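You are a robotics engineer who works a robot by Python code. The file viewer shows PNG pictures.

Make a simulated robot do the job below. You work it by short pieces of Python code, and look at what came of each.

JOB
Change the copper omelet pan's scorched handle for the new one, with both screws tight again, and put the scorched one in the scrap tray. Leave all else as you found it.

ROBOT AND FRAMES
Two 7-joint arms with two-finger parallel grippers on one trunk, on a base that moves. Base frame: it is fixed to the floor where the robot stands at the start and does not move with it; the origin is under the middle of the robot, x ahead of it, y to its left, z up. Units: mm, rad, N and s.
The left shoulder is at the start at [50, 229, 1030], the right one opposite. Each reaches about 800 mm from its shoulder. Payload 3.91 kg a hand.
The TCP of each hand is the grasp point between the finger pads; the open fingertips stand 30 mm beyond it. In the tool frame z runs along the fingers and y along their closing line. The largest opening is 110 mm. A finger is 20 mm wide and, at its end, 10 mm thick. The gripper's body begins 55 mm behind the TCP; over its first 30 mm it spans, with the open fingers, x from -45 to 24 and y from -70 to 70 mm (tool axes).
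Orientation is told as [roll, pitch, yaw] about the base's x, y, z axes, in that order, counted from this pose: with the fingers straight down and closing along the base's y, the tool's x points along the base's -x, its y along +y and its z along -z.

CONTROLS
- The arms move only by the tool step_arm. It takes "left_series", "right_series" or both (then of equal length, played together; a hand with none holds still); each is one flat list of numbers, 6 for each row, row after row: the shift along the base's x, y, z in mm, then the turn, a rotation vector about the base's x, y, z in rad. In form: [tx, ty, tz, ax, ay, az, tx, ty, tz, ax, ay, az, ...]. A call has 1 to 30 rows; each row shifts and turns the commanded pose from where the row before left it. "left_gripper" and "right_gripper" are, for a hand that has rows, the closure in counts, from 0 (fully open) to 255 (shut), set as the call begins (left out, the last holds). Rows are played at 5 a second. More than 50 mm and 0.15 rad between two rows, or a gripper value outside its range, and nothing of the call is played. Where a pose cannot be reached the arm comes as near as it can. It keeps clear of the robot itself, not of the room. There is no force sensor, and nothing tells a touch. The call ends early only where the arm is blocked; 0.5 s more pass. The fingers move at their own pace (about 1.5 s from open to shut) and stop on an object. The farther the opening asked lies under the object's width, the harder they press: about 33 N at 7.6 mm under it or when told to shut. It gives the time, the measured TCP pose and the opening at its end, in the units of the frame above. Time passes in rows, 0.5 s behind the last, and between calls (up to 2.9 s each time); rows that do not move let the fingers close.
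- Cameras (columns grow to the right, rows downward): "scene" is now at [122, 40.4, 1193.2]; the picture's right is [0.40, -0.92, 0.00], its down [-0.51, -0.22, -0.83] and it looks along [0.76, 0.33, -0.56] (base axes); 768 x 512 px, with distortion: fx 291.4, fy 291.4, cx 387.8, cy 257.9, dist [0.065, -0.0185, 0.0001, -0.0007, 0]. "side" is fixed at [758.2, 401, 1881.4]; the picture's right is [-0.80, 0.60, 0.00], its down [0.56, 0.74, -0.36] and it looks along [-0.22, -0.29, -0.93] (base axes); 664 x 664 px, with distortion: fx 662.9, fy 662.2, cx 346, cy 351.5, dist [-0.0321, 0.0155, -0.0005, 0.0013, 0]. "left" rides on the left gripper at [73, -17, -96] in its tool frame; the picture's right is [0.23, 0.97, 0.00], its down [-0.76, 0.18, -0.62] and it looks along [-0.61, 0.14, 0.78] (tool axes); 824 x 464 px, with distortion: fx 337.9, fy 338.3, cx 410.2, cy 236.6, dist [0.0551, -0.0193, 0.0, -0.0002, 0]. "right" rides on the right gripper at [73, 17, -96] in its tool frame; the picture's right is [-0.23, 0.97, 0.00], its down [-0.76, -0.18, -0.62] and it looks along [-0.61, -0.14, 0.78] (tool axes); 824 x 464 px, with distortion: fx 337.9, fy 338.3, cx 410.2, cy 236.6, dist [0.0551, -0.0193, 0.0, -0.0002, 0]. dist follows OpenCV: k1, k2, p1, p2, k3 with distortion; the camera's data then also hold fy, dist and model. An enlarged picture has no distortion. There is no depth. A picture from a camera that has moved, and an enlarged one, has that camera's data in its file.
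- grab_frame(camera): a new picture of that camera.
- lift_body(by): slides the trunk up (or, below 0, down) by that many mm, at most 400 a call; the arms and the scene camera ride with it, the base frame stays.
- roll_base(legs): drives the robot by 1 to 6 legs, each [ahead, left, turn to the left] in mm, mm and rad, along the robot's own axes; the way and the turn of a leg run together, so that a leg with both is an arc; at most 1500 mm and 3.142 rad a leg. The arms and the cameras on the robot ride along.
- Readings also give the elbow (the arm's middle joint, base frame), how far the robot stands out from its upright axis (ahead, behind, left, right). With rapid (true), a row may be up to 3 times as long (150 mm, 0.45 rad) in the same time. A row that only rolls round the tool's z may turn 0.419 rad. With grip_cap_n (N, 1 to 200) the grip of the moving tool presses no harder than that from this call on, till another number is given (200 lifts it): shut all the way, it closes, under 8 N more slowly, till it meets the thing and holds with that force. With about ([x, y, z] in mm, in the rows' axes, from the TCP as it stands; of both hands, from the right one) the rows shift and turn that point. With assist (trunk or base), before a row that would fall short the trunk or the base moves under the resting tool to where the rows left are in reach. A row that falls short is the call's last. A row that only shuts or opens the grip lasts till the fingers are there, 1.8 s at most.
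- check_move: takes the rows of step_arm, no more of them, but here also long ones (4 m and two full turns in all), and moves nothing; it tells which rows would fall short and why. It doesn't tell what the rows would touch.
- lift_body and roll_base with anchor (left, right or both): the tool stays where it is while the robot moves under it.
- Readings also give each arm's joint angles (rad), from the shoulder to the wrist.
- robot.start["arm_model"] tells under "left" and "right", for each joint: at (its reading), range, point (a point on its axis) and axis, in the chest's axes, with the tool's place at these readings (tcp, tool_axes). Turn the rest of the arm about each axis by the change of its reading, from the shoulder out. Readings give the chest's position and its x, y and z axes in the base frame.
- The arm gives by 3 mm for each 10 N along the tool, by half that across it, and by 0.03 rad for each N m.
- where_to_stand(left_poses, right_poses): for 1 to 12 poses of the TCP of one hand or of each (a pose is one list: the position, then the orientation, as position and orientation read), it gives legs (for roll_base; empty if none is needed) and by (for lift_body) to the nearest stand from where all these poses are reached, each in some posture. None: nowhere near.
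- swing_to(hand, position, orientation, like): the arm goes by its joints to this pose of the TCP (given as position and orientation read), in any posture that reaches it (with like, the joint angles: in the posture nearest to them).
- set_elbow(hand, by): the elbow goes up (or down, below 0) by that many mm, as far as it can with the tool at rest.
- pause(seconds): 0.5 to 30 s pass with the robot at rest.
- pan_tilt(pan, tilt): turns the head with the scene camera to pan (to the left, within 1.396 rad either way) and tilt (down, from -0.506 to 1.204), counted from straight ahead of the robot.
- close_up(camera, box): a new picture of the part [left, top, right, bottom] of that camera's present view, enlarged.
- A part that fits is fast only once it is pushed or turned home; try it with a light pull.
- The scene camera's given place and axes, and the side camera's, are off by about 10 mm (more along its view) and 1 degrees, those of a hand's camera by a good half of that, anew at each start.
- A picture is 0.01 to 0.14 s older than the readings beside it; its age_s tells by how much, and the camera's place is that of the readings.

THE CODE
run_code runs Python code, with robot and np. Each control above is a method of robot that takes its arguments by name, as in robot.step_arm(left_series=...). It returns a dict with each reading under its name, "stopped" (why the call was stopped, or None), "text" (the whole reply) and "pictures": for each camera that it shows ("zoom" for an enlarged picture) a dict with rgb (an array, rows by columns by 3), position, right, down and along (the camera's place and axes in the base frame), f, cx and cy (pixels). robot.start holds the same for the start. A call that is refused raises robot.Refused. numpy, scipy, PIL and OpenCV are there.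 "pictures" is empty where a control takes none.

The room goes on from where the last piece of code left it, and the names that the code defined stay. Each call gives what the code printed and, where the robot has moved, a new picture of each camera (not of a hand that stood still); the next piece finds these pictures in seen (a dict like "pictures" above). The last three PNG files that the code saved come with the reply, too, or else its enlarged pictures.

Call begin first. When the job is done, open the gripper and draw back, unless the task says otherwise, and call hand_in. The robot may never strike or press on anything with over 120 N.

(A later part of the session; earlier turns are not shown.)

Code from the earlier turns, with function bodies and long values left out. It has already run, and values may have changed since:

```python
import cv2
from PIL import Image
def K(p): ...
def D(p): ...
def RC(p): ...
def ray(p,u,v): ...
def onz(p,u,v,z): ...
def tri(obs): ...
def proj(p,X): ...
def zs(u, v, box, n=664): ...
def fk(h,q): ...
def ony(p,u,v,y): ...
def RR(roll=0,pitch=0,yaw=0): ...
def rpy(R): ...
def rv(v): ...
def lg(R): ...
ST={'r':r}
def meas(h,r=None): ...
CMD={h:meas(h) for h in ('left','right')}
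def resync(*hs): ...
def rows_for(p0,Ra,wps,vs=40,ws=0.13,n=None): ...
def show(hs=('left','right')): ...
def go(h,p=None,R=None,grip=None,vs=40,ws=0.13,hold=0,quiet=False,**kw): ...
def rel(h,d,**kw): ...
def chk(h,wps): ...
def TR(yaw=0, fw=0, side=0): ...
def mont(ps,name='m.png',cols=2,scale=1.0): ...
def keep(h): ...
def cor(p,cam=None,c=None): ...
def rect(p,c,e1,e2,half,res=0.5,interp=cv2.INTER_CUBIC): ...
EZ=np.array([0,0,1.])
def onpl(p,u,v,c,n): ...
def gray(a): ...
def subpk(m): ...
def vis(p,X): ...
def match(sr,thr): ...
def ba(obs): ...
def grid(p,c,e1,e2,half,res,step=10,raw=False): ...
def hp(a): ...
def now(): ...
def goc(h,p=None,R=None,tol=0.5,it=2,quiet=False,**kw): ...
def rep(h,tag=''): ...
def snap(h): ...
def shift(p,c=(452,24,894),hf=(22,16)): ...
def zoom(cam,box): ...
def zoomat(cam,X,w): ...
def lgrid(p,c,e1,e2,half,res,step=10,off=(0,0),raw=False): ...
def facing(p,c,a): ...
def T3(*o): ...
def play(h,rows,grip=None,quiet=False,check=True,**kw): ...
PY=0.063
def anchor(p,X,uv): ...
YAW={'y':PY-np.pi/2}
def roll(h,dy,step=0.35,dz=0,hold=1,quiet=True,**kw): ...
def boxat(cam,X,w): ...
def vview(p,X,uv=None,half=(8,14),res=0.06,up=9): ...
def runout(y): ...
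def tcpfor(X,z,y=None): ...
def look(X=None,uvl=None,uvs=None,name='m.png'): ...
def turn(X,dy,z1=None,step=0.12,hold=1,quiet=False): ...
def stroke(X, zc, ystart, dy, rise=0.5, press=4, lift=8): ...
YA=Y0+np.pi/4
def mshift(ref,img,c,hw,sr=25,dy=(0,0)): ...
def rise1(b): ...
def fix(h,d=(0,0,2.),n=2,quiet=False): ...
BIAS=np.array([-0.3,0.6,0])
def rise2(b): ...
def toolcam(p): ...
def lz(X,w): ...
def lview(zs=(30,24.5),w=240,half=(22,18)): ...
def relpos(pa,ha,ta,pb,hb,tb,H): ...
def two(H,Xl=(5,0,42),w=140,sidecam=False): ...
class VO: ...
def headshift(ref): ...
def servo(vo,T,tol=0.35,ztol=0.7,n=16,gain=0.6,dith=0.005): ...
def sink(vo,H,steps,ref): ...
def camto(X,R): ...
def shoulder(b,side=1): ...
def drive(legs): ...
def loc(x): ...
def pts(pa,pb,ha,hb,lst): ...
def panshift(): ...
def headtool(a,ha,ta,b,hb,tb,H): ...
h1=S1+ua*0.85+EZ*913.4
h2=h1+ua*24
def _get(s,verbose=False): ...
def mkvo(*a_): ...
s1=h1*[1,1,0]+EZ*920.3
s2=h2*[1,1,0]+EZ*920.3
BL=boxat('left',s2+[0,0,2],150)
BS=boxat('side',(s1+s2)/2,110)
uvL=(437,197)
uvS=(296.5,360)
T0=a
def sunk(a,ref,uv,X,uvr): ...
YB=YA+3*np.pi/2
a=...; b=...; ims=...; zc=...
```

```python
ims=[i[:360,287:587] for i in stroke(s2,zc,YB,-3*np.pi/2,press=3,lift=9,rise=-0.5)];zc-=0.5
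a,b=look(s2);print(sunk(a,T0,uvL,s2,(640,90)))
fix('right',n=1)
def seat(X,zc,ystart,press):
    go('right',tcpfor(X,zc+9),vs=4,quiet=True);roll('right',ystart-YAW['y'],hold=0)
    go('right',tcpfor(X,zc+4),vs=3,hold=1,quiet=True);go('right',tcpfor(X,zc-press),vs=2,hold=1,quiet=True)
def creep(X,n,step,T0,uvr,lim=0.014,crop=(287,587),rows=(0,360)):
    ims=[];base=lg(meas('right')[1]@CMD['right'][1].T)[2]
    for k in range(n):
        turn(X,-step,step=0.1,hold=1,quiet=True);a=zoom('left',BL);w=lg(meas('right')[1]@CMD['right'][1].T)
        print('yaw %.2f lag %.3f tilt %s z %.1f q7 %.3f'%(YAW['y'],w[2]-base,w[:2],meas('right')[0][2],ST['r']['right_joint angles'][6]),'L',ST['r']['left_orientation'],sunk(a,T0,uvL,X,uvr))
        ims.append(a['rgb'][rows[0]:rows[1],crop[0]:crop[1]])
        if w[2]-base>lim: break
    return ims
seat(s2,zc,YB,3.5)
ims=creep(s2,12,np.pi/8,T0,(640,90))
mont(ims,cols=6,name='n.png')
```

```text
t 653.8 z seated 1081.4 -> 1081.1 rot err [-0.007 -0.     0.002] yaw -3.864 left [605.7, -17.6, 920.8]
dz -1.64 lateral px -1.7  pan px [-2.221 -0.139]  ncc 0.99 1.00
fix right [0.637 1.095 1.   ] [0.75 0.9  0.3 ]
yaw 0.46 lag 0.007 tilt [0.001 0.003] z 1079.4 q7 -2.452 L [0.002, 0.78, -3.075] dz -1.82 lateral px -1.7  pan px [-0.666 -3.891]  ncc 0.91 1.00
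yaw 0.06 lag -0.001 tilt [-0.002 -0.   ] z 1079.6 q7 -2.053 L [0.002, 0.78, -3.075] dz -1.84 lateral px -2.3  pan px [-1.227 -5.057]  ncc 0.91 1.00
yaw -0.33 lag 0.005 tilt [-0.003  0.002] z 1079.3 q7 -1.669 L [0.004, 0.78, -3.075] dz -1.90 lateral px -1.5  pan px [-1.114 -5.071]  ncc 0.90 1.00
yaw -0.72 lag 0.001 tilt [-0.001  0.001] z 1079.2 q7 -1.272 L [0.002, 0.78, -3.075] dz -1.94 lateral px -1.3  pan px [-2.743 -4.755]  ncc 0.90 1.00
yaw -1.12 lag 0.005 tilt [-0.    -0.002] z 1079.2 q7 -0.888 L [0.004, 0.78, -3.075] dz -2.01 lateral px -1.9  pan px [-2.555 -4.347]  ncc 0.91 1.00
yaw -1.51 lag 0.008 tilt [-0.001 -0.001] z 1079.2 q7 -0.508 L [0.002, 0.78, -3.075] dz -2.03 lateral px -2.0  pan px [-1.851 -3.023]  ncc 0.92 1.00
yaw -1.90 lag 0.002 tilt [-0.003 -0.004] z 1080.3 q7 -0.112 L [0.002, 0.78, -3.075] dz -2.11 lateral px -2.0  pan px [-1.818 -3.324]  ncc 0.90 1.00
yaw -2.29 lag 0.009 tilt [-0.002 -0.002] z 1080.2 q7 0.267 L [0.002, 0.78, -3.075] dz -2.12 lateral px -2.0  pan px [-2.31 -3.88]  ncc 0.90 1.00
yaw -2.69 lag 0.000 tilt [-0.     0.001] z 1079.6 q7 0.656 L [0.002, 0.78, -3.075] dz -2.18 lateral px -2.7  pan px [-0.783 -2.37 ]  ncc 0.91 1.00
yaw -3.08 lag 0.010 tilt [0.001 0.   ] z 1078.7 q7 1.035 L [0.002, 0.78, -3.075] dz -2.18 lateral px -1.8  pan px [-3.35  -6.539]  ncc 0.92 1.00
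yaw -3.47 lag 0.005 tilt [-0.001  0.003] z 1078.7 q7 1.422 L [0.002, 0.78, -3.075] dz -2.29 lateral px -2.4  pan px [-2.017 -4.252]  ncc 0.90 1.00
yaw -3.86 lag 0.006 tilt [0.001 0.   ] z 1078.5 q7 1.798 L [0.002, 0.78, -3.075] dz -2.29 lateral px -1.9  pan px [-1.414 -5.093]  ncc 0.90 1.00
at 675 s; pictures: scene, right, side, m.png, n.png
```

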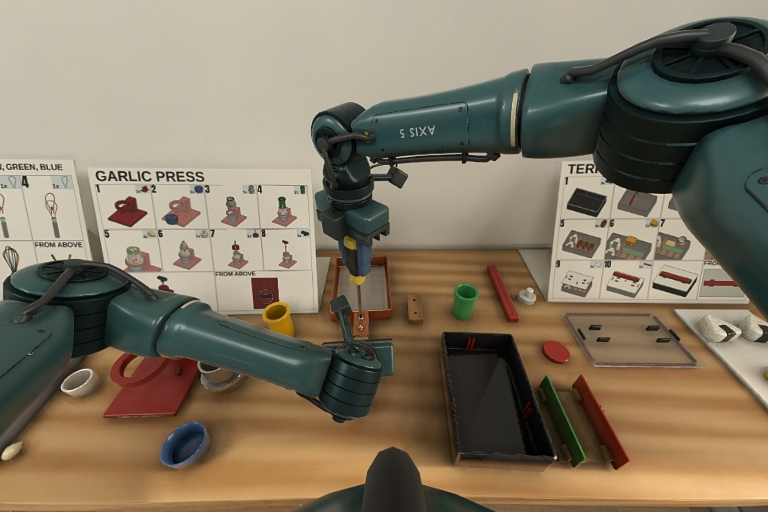

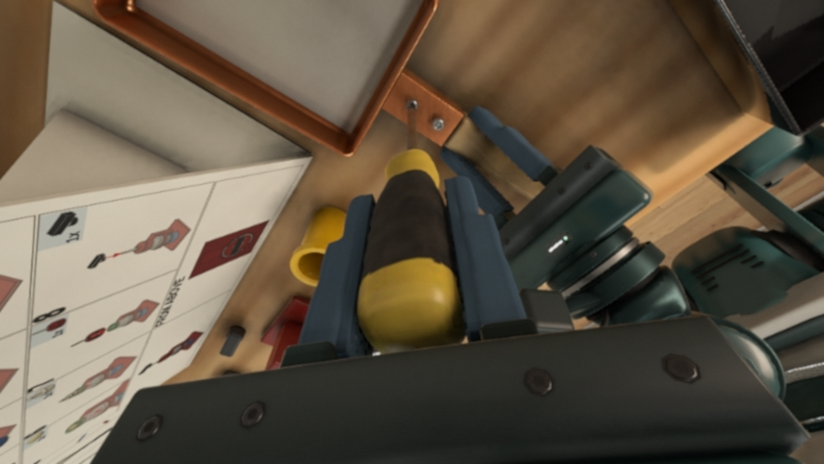

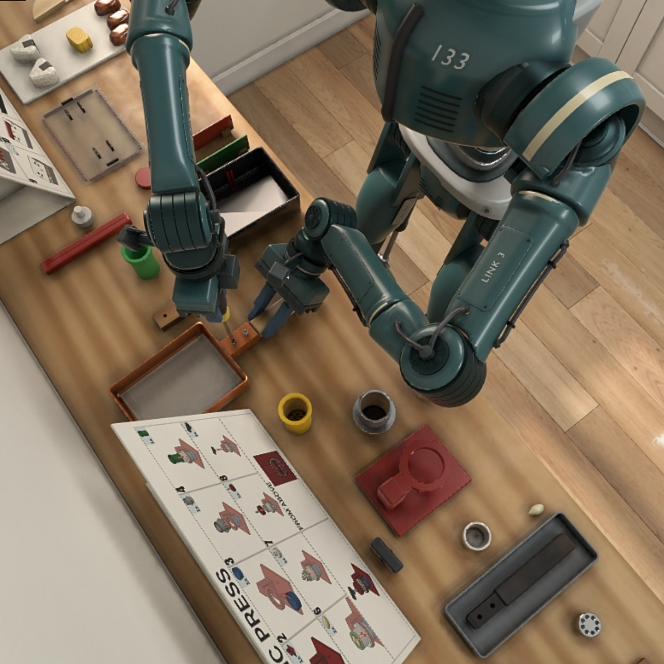

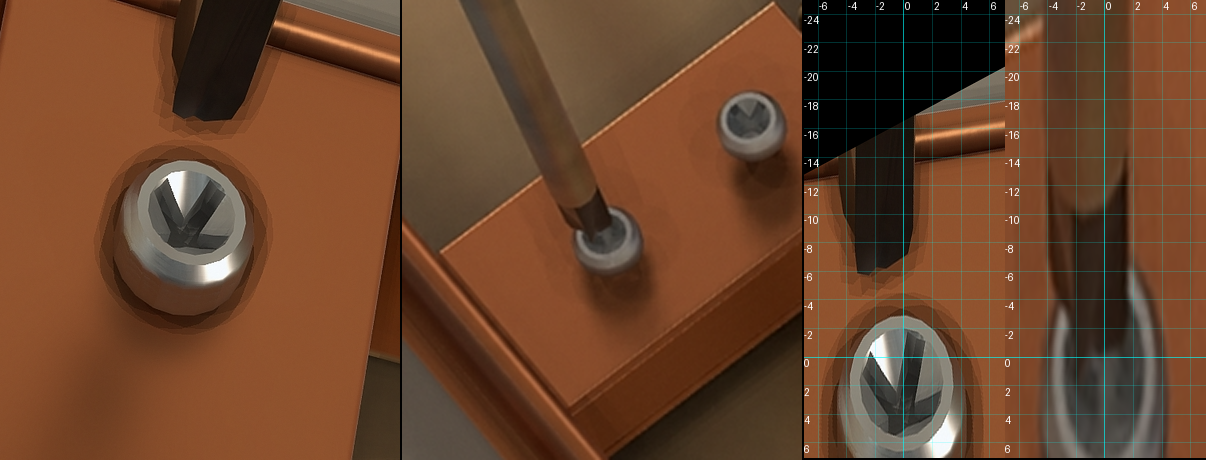

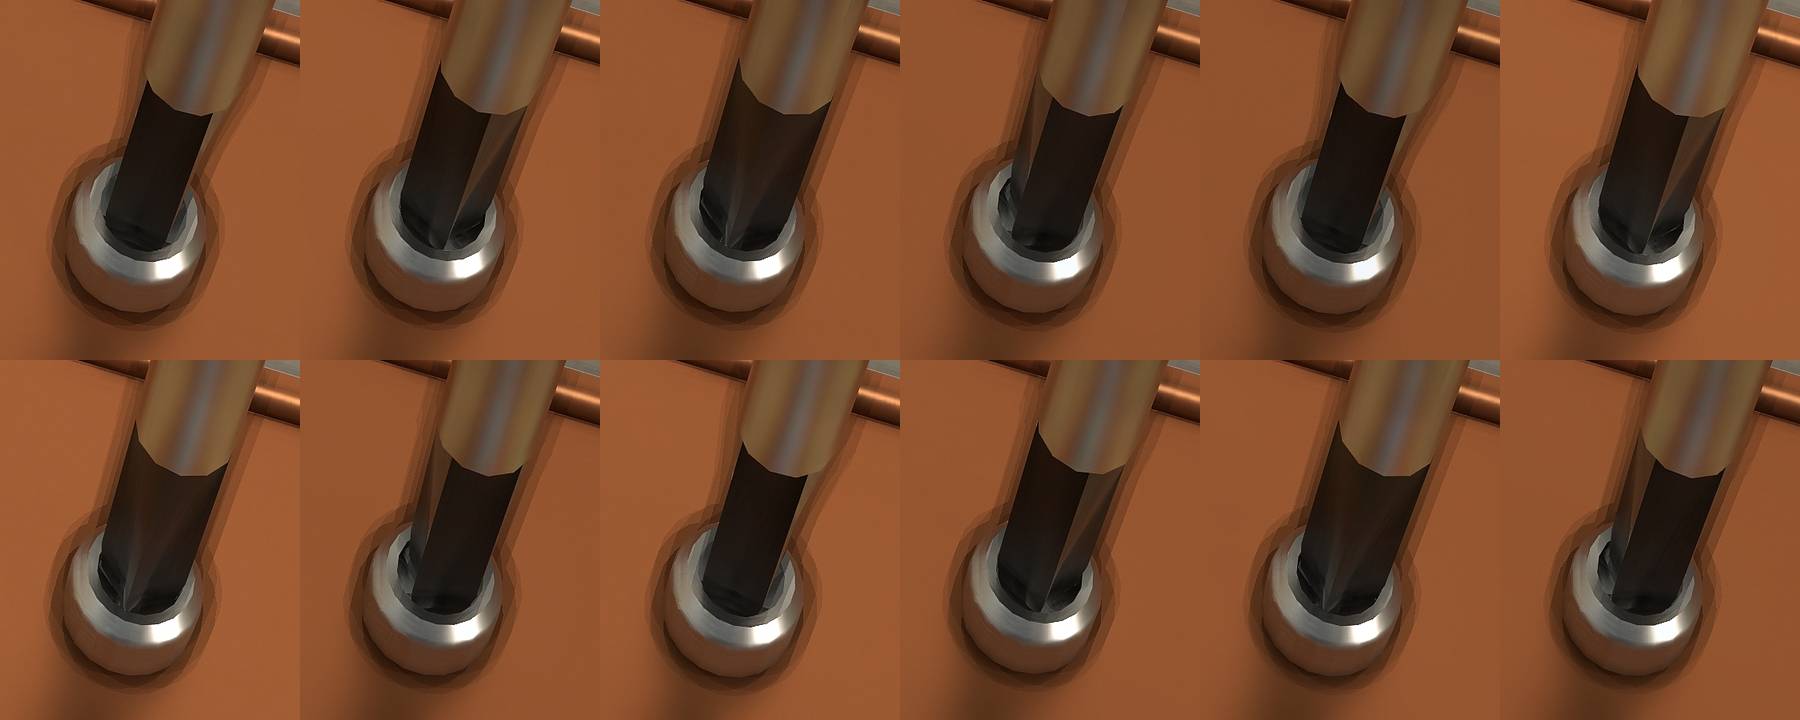

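```python
def crossang(a,X,uv):
    q=anchor(a,X,uv);g=cv2.cvtColor(a['rgb'],cv2.COLOR_RGB2GRAY).astype(np.float32);th=np.linspace(0,2*np.pi,180,endpoint=False);S=0
    for r_ in (2.0,2.3,2.6):
        P=X+np.c_[r_*np.cos(th),r_*np.sin(th),-(2.95-r_)*0.9*np.ones_like(th)];u=proj(q,P).astype(np.float32)
        S=S+np.log(cv2.remap(g,u[None,:,0],u[None,:,1],cv2.INTER_LINEAR)[0]+5)
    c=-(S*np.exp(4j*th)).mean();return (np.angle(c)/4-PY)%(np.pi/2),abs(c)
def ringc(a,T0,uv0):
    d1,_=mshift(T0['rgb'],a['rgb'],(uv0[0]-6,uv0[1]+20),62,sr=40,dy=(72,8));return np.array(uv0)+d1
print('T0',crossang(T0,s2,uvL))
zc=1079.5
go('right',tcpfor(s2,zc+11),vs=3,hold=1,quiet=True);a=zoom('left',BL);print(sunk(a,T0,uvL,s2,(640,90)),crossang(a,s2,ringc(a,T0,uvL)))
fix('right',n=1)
def nudge(X,zc,step,press,T0,uvr,ystart=None):
    if ystart is not None: roll('right',ystart-YAW['y'],hold=0)
    go('right',tcpfor(X,zc+4),vs=3,hold=1,quiet=True);go('right',tcpfor(X,zc-press),vs=2,hold=1,quiet=True)
    w0=lg(meas('right')[1]@CMD['right'][1].T);za=meas('right')[0][2]
    turn(X,-step,step=0.07,hold=1,quiet=True);w=lg(meas('right')[1]@CMD['right'][1].T);a0=zoom('left',BL);zb=meas('right')[0][2];Lo=ST['r']['left_orientation']
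    go('right',tcpfor(X,zc+11),vs=3,hold=1,quiet=True);a=zoom('left',BL);ca=crossang(a,X,ringc(a,T0,uvL))
    print('yaw %.2f (mod %.2f) cross %.2f/%.2f lag %.3f->%.3f z %.1f->%.1f air %.1f'%(YAW['y'],(YAW['y']-PY)%(np.pi/2),ca[0],ca[1],w0[2],w[2],za,zb,meas('right')[0][2]-CMD['right'][0][2]),Lo,sunk(a0,T0,uvL,X,uvr)[:50],'|',sunk(a,T0,uvL,X,uvr)[:8])
    return a0,a
ims=[]
for k in range(3):
    a0,a=nudge(s2,zc,0.4,4.5,T0,(640,90),YB if k==0 else None);ims+=[a0['rgb'][:360,287:587],a['rgb'][:360,287:587]]
mont(ims,cols=6,name='n.png')
```

```text
T0 (np.float64(1.0265415037252896), np.float64(0.4538631783462758))
dz -2.17 lateral px -1.8  pan px [-2.251 -0.078]  ncc 0.99 1.00 (np.float64(1.0996487128131134), np.float64(0.49666108203559756))
fix right [ 0.537 -0.005 -0.35 ] [0.15 0.7  0.55]
yaw 0.45 (mod 0.39) cross 0.64/0.38 lag 0.005->0.011 z 1079.6->1079.8 air 0.1 [0.002, 0.78, -3.075] dz -2.35 lateral px -2.5  pan px [-1.087 -6.084]   | dz -2.25
yaw 0.05 (mod 1.56) cross 0.15/0.48 lag 0.013->0.010 z 1078.7->1079.1 air 0.3 [0.004, 0.78, -3.075] dz -2.40 lateral px -1.6  pan px [-2.36  -2.518]   | dz -2.29
yaw -0.35 (mod 1.16) cross 1.41/0.60 lag 0.008->0.012 z 1079.5->1079.4 air -0.2 [0.002, 0.78, -3.075] dz -2.42 lateral px -1.5  pan px [-0.815 -5.756]   | dz -2.36
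at 697 s; pictures: scene, right, side, n.png
```

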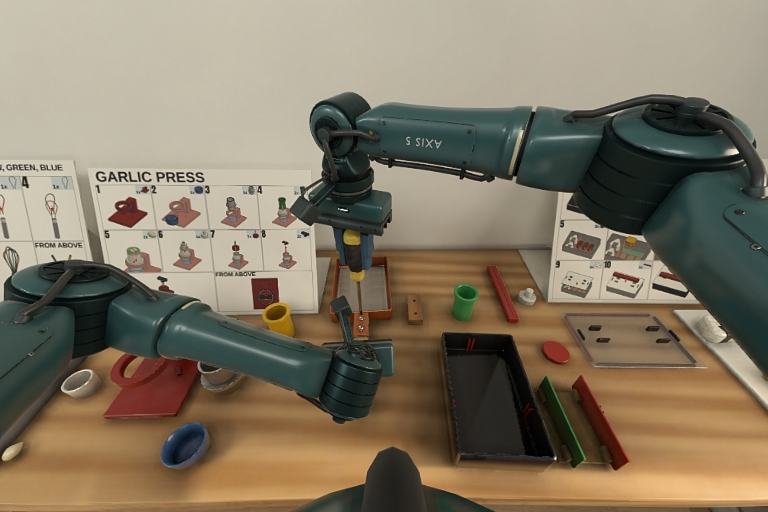

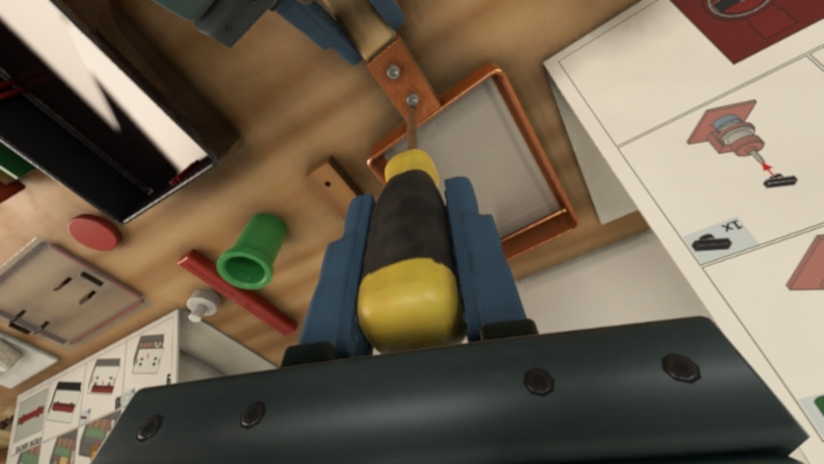

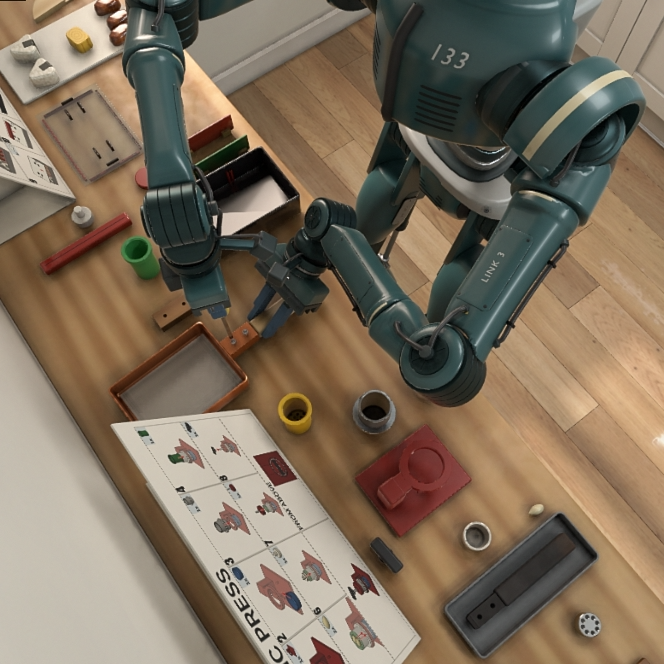

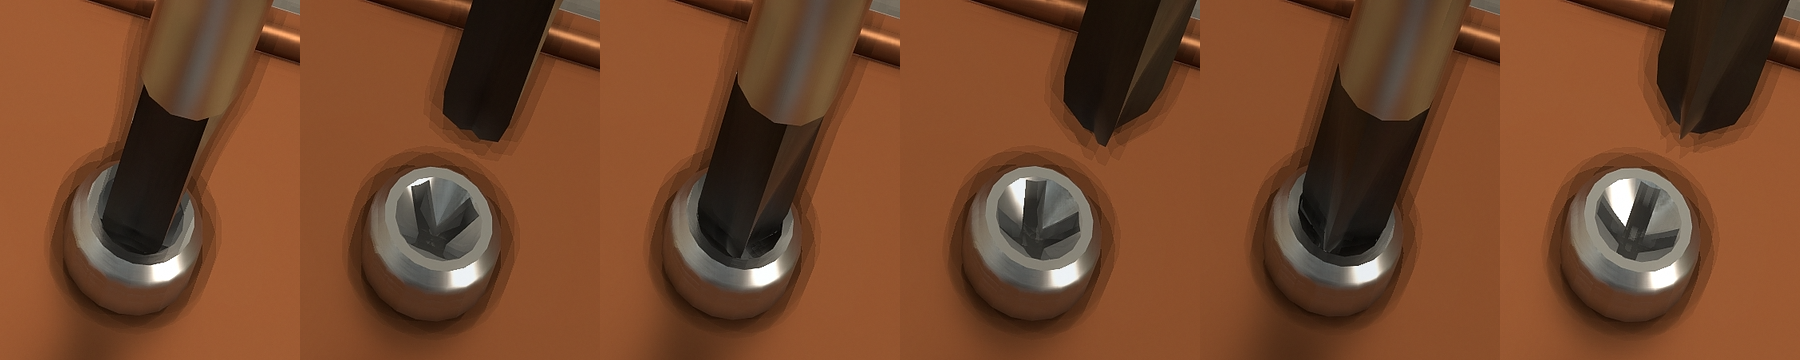

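```python
ims=[]
for k in range(3):
    a0,a=nudge(s2,zc,0.4,4.5,T0,(640,90));ims+=[a0['rgb'][:360,287:587],a['rgb'][:360,287:587]]
mont(ims,cols=6,name='n.png')
```

```text
yaw -0.75 (mod 0.76) cross 1.07/0.49 lag 0.012->0.011 z 1078.2->1078.2 air 0.6 [0.002, 0.78, -3.075] dz -2.49 lateral px -2.4  pan px [-0.823 -4.378]   | dz -2.38
yaw -1.15 (mod 0.36) cross 0.61/0.38 lag 0.011->0.008 z 1078.7->1078.6 air 0.1 [0.002, 0.78, -3.075] dz -2.55 lateral px -2.3  pan px [-1.992 -4.978]   | dz -2.42
yaw -1.55 (mod 1.53) cross 0.13/0.49 lag 0.009->0.010 z 1079.5->1079.4 air 1.2 [0.002, 0.78, -3.075] dz -2.59 lateral px -1.8  pan px [-2.275 -3.566]   | dz -2.46
at 714 s; pictures: scene, right, side, n.png
```

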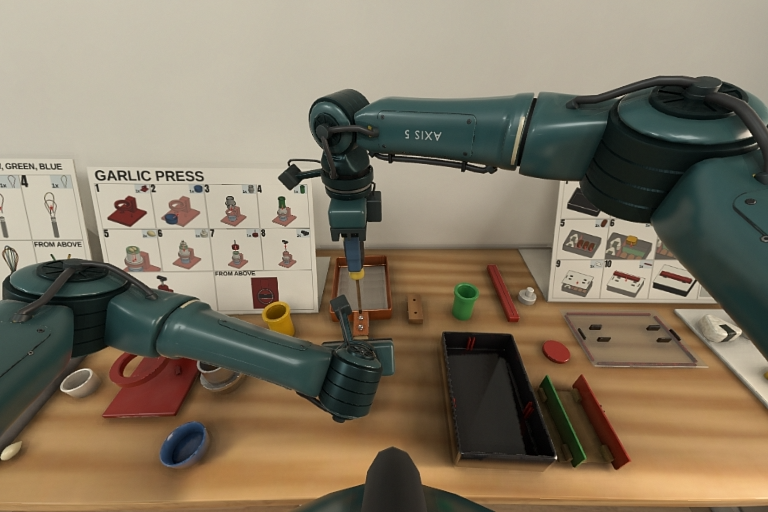

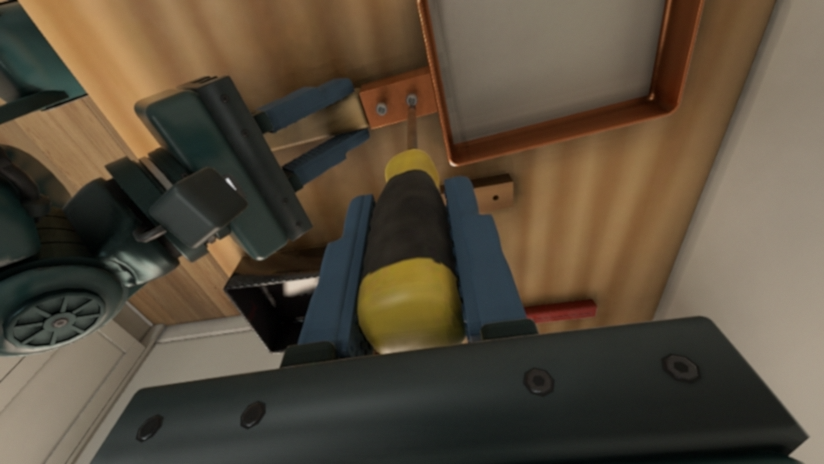

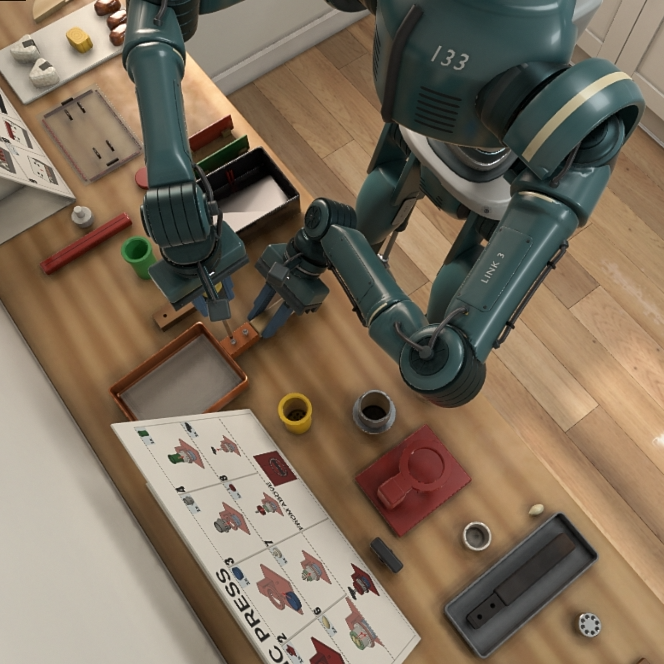

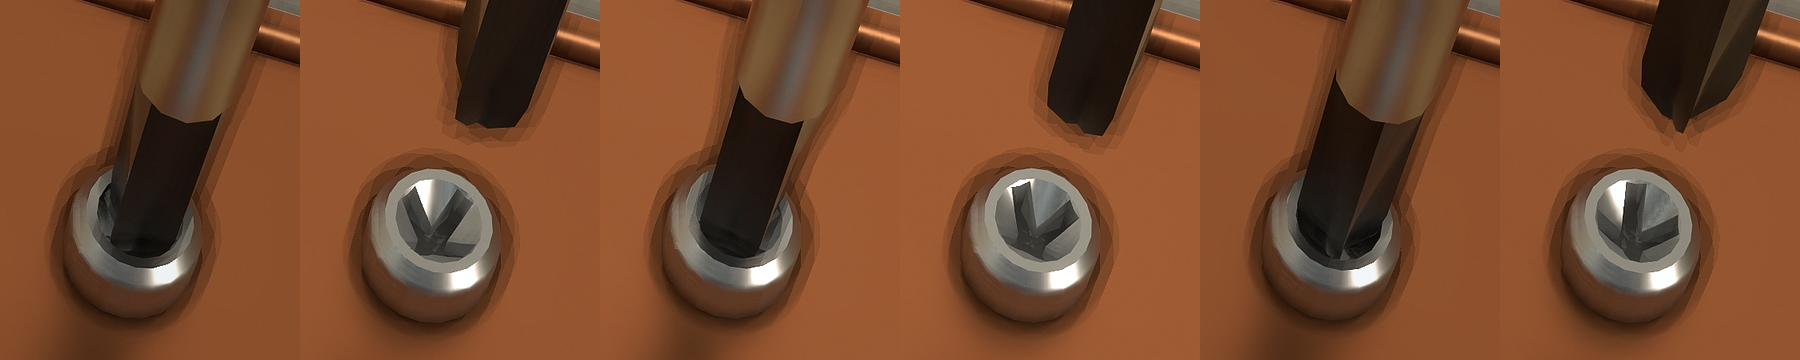

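```python
ims=[]
for k in range(3):
    a0,a=nudge(s2,zc,0.35,5,T0,(640,90));ims+=[a0['rgb'][:360,287:587],a['rgb'][:360,287:587]]
mont(ims,cols=6,name='n.png')
```

```text
yaw -1.90 (mod 1.18) cross 1.43/0.62 lag 0.010->0.014 z 1078.6->1078.6 air 1.1 [0.002, 0.78, -3.075] dz -2.64 lateral px -1.6  pan px [-2.559 -2.864]   | dz -2.49
yaw -2.25 (mod 0.83) cross 1.16/0.51 lag 0.015->0.022 z 1077.8->1077.7 air -0.0 [0.002, 0.78, -3.075] dz -2.66 lateral px -2.0  pan px [-2.068 -2.05 ]   | dz -2.35
yaw -2.60 (mod 0.48) cross 0.95/0.45 lag 0.012->0.011 z 1079.2->1079.1 air 1.6 [0.001, 0.785, -3.086] dz -2.25 lateral px -7.5  pan px [3.342 6.643]  nc | dz -2.17
at 731 s; pictures: scene, right, side, n.png
```

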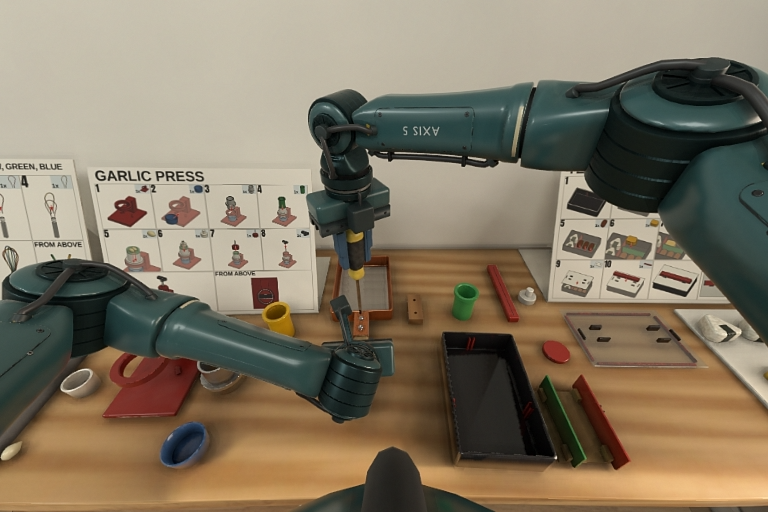

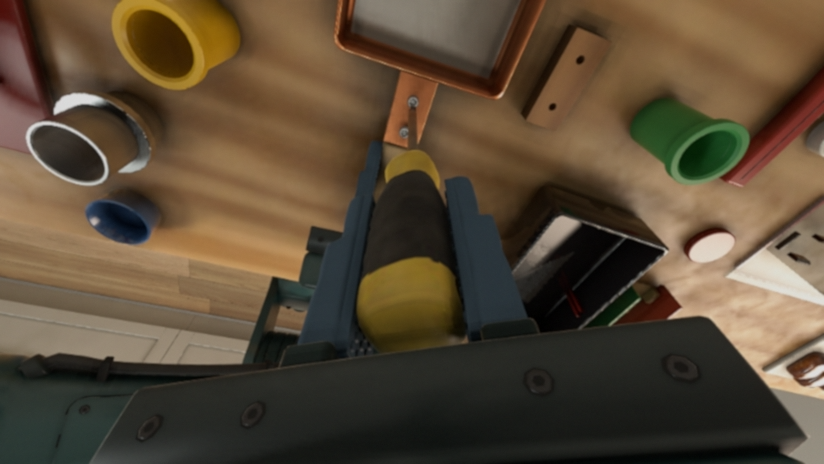

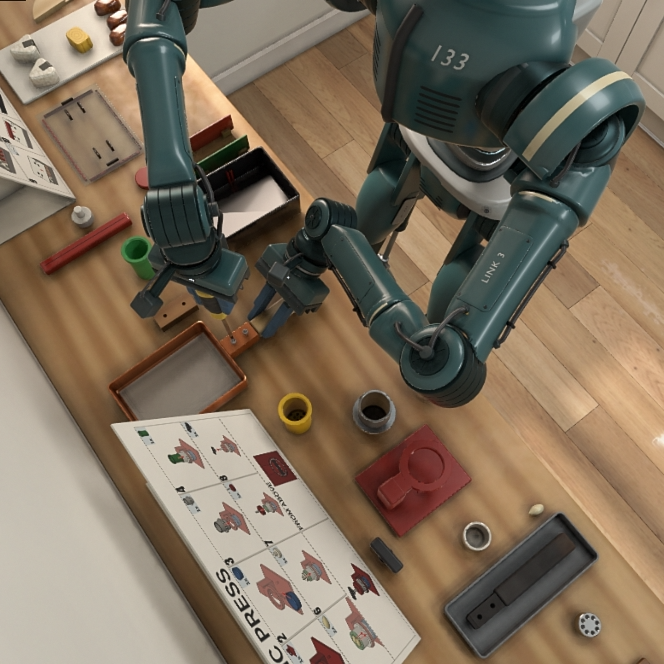

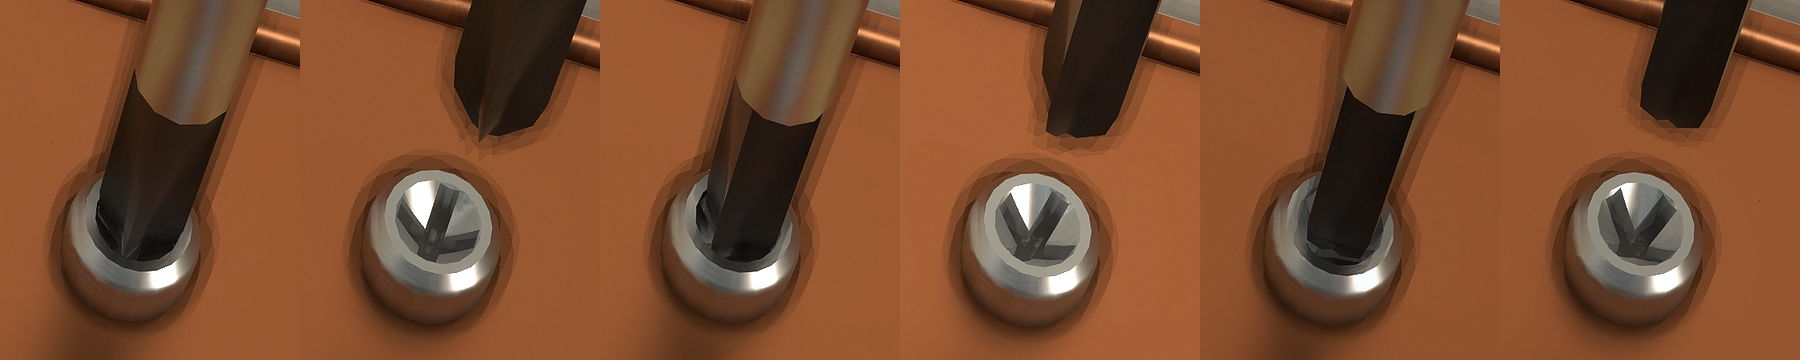

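```python
print(s1,s2,YAW,CMD)
look(s2)
```

```text
[650.36 -14.28 920.3 ] [674.312 -12.769 920.3  ] {'y': np.float64(-2.6016018366025353)} {'left': (array([604.451, -17.176, 919.5  ]), array([[ 0.71 ,  0.063,  0.702],
       [ 0.045, -0.998,  0.044],
       [ 0.703, -0.   , -0.711]])), 'right': (array([ 675.071,  -12.674, 1090.5  ]), array([[ 0.858,  0.514, -0.   ],
       [ 0.514, -0.858, -0.   ],
       [-0.   ,  0.   , -1.   ]]))}
at 731 s; pictures: m.png
```

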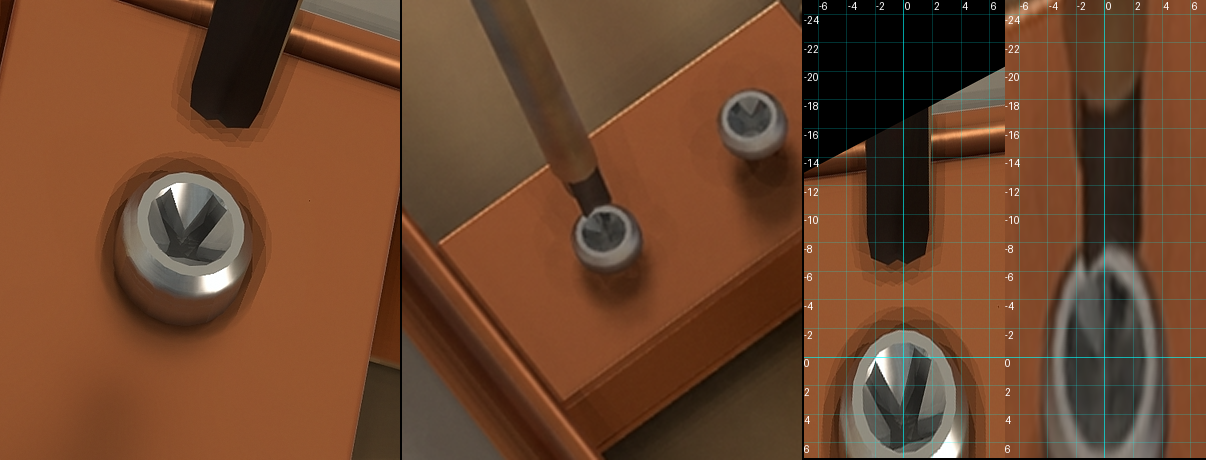

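```python
zc2=1079.5
a0,a=nudge(s2,zc2,0.45,5.5,T0,uvr,ystart=-2.38)
mont([a0['rgb'][:,237:637],a['rgb'][:,237:637]],cols=2)
print(ST['r']['right_joint angles'],ST['r']['right_opening'] if 'right_opening' in ST['r'] else ST['r'].keys())
```

```text
Traceback (most recent call last):
  File "code102", line 2, in <module>
    a0,a=nudge(s2,zc2,0.45,5.5,T0,uvr,ystart=-2.38)
                                  ^^^
NameError: name 'uvr' is not defined
at 731 s; pictures: none, as the robot has not moved
```

```python
uvr=(640,90)
a0,a=nudge(s2,zc2,0.45,5.5,T0,uvr,ystart=-2.38)
mont([a0['rgb'][:,237:637],a['rgb'][:,237:637]],cols=2)
print(ST['r']['right_joint angles'],ST['r'].keys())
```

```text
yaw -2.83 (mod 0.25) cross 0.64/0.16 lag 0.010->0.049 z 1077.2->1077.0 air -6.7 [0.001, 0.779, -3.099] dz -2.14 lateral px -9.3  pan px [12.623 10.297]   | dz -1.93
[1.852, -0.024, -1.85, 1.173, -1.21, 1.431, 0.773] dict_keys(['stopped', 'text', 't', 'left_position', 'left_orientation', 'left_opening', 'left_joint angles', 'left_elbow', 'right_position', 'right_orientation', 'right_opening', 'right_joint angles', 'right_elbow', "right joints allow a turn about the tool's z of", 'trunk travel left (down, up)', 'robot x, y, heading', 'stands out', 'chest position', 'chest axes', 'head pan, tilt', 'pictures'])
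at 737 s; pictures: scene, right, left, side, m.png
```

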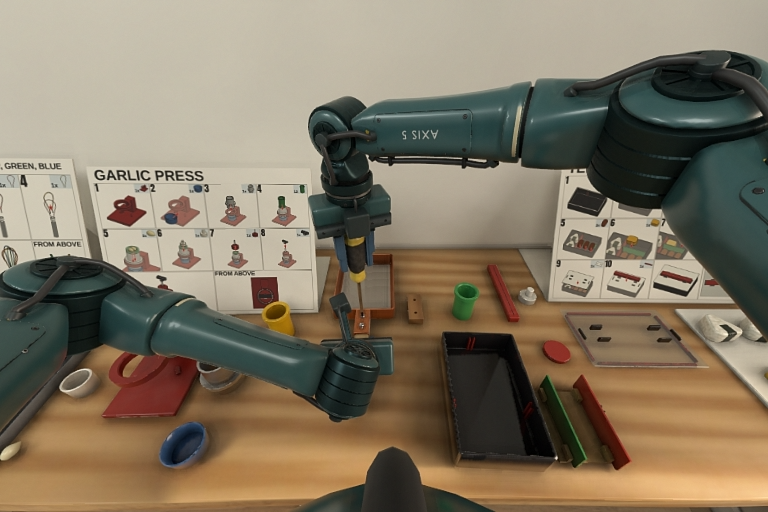

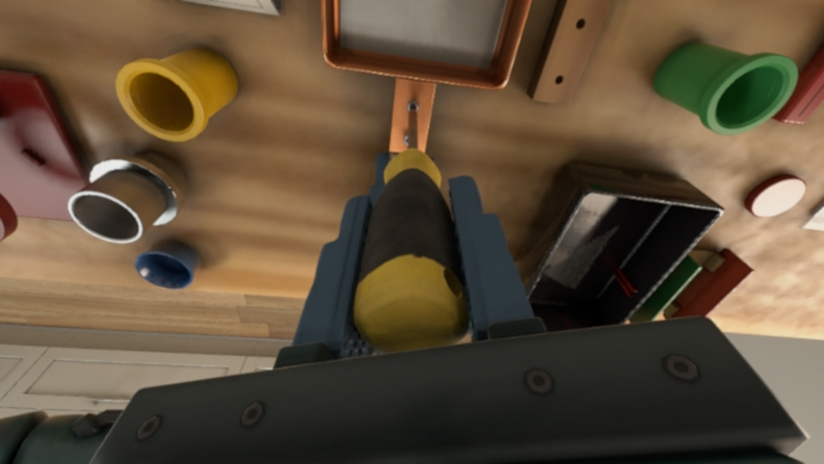

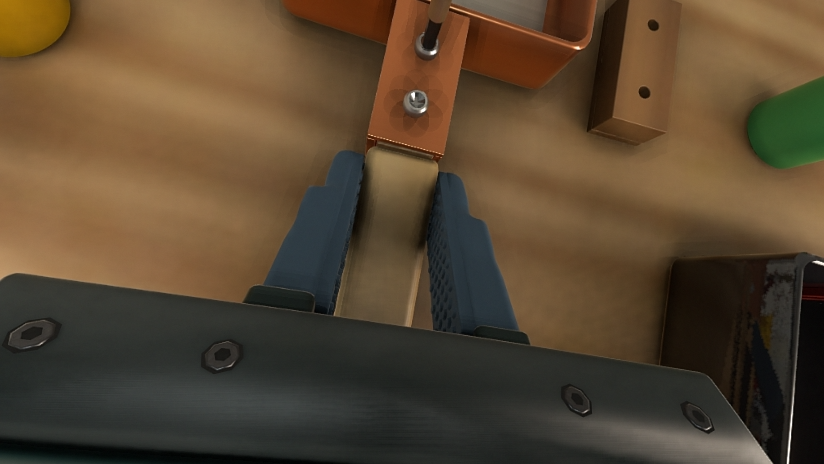

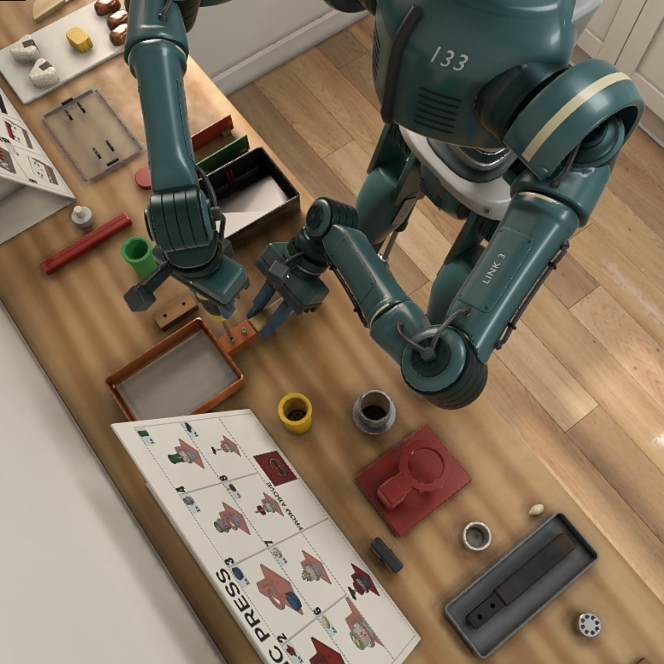

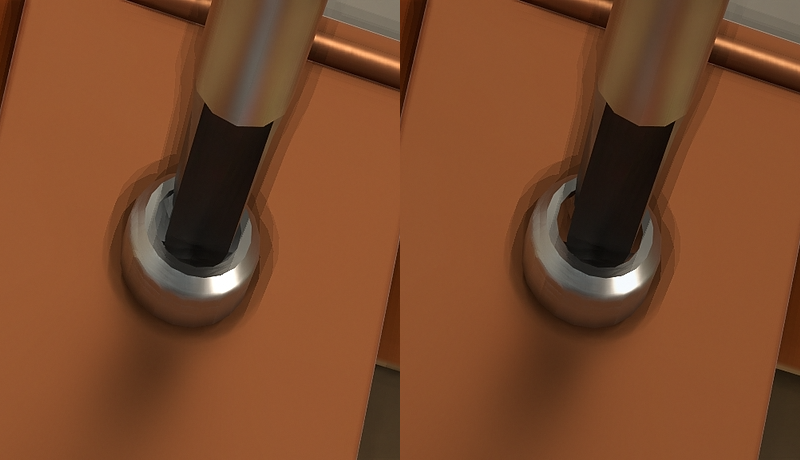

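```python
print(meas('right')[0],CMD['right'][0],lg(meas('right')[1]@CMD['right'][1].T),meas('left')[0],ST['r']['right_opening'])
go('right',tcpfor(s2,1078.5),vs=3,hold=1,quiet=True)
print(meas('right')[0],CMD['right'][0],lg(meas('right')[1]@CMD['right'][1].T),meas('left')[0])
turn(s2,0.2,step=0.07,hold=1,quiet=True)
print(meas('right')[0],CMD['right'][0],lg(meas('right')[1]@CMD['right'][1].T),meas('left')[0],ST['r']['left_orientation'])
a0=zoom('left',BL)
go('right',tcpfor(s2,1084),vs=2,hold=1,quiet=True)
print(meas('right')[0],CMD['right'][0],lg(meas('right')[1]@CMD['right'][1].T),meas('left')[0])
a=zoom('left',BL)
mont([a0['rgb'][:,237:637],a['rgb'][:,237:637]],cols=2)
```

```text
[ 675.   -14.3 1083.8] [ 675.216  -12.796 1090.5  ] [-0.009 -0.008  0.042] [605.8 -17.1 924.4] 32.2
[ 675.3  -13.7 1079. ] [ 675.216  -12.796 1078.5  ] [-0.008 -0.005  0.04 ] [604.4 -17.4 920.5]
[ 675.9  -12.6 1080. ] [ 675.09   -12.688 1078.5  ] [ 0.001 -0.002  0.01 ] [604.9 -17.  918.8] [0.004, 0.78, -3.08]
[ 675.6  -14.2 1085.1] [ 675.09   -12.688 1084.   ] [0.002 0.001 0.01 ] [604.9 -17.  918.8]
at 740 s; pictures: scene, right, left, side, m.png
```

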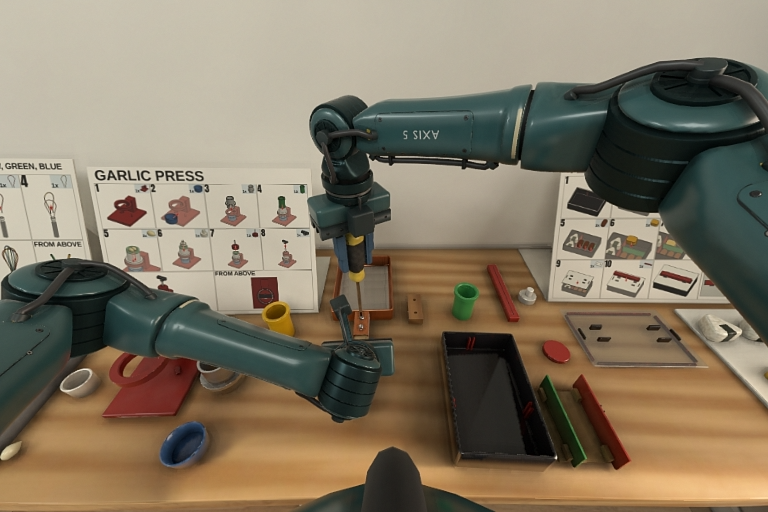

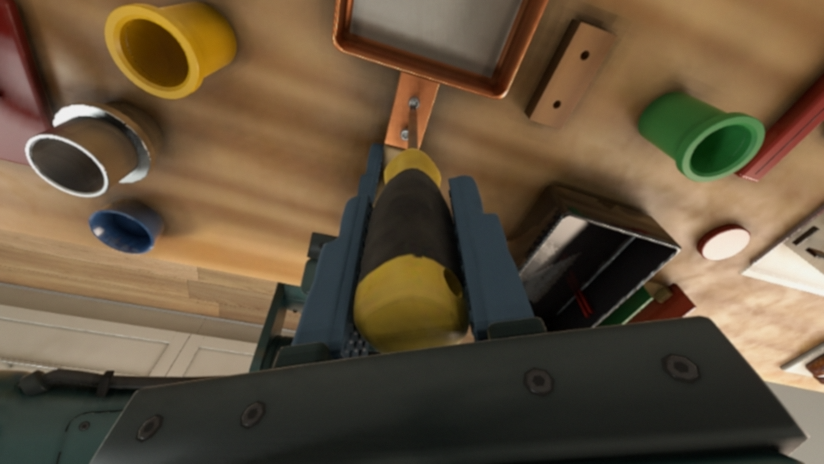

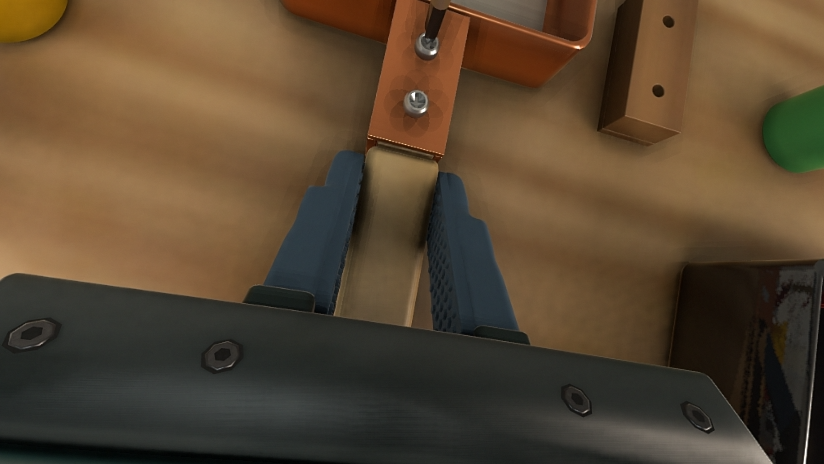

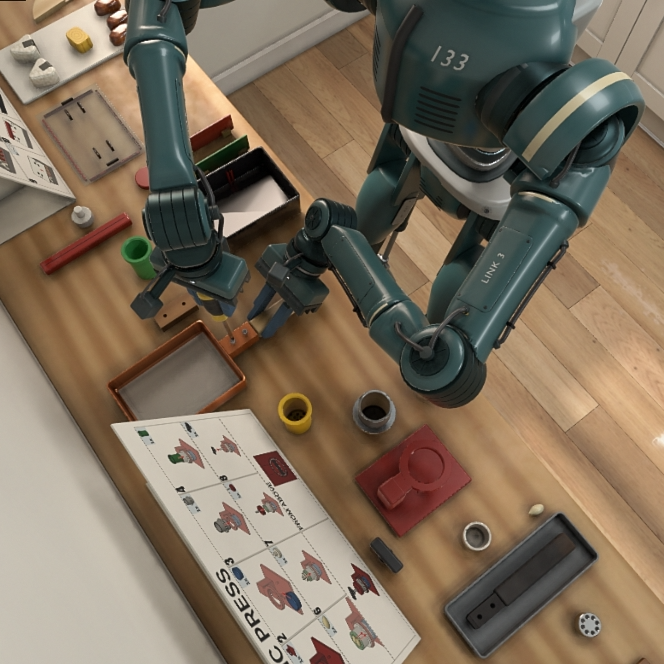

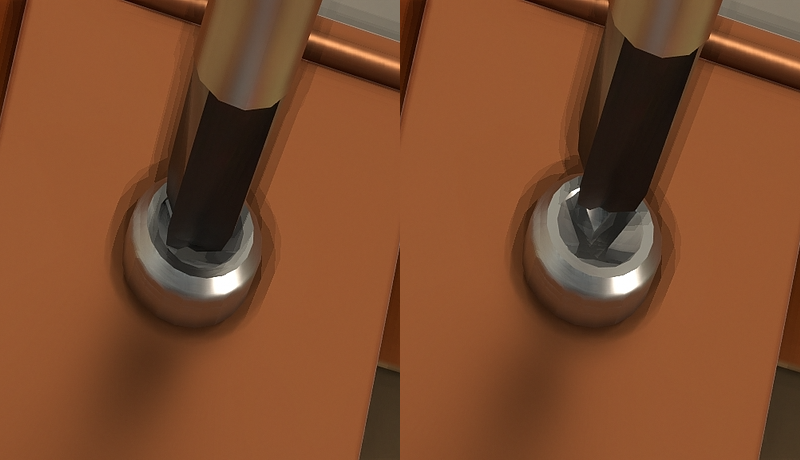

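```python
go('right',tcpfor(s2,1091),vs=3,hold=1,quiet=True)
a=zoom('left',BL);print(crossang(a,s2,ringc(a,T0,uvL)),sunk(a,T0,uvL,s2,uvr),ST['r']['right_opening'],YAW,(YAW['y']-PY)%(np.pi/2))
look(s2)
```

```text
(np.float64(0.9264843225270885), np.float64(0.43534270740640235)) dz -1.96 lateral px -8.5  pan px [13.648 10.886]  ncc 0.99 0.99 32.1 {'y': np.float64(-2.63)} 0.44859265358979306
at 741 s; pictures: scene, right, side, m.png
```

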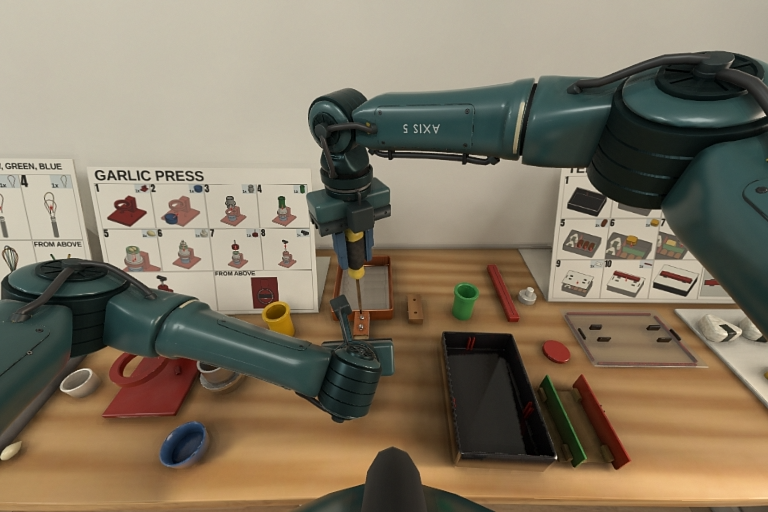

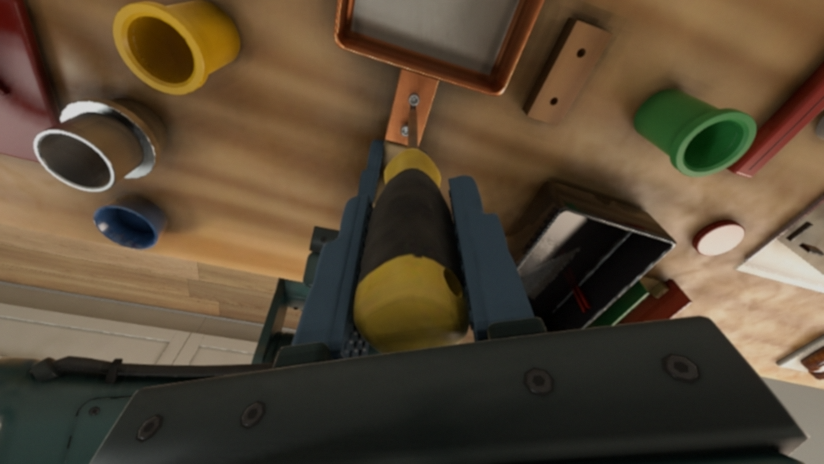

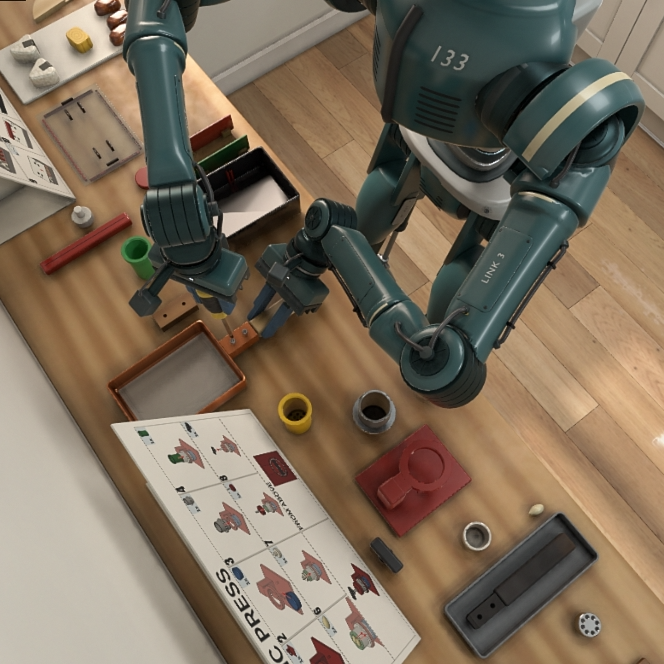

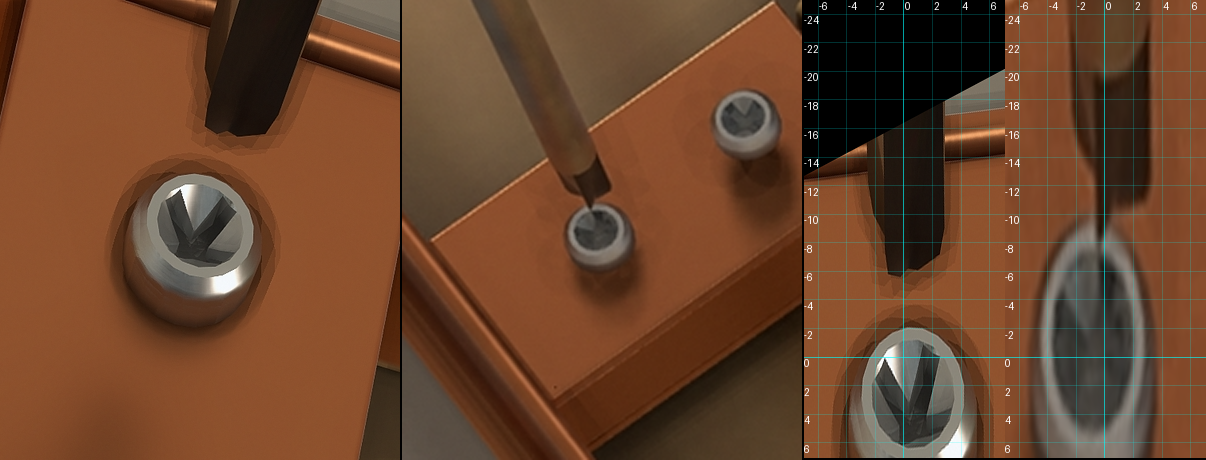

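```python
print(BIAS,BL,BS)
go('right',tcpfor(s2,1101),vs=5,quiet=True)
go('right',tcpfor(s1,1101),vs=8,hold=1,quiet=True)
fix('right',n=2)
go('right',tcpfor(s1,1092),vs=4,hold=1,quiet=True)
BL2,uvL2,uvS2,T02,uvr2=BL,uvL,uvS,T0,uvr
BL=boxat('left',s1+[0,0,8],150)
a=zoom('left',BL);b=zoom('side',BS)
Image.fromarray(a['rgb']).save('a.png');Image.fromarray(b['rgb']).save('b.png');print(BL,proj(cor(a),s1),proj(cor(b),s1),proj(cor(b),s2))
```

```text
[-0.3  0.6  0. ] [np.float64(349.0642982055859), np.float64(0.0), np.float64(499.0642982055859), np.float64(84.46601941747574)] [np.float64(183.98294521193046), np.float64(281.08999511914686), np.float64(293.9829452119304), np.float64(391.08999511914686)]
fix right [ 0.362 -0.626  1.625] [0.834 1.008 0.396]
[np.float64(341.76767457286593), np.float64(47.08366035387668), np.float64(491.76767457286593), np.float64(131.54967977135243)] [[386.098 292.488]] [[369.033 305.123]] [[295.502 360.238]]
at 746 s; pictures: scene, right, side, a.png, b.png
```

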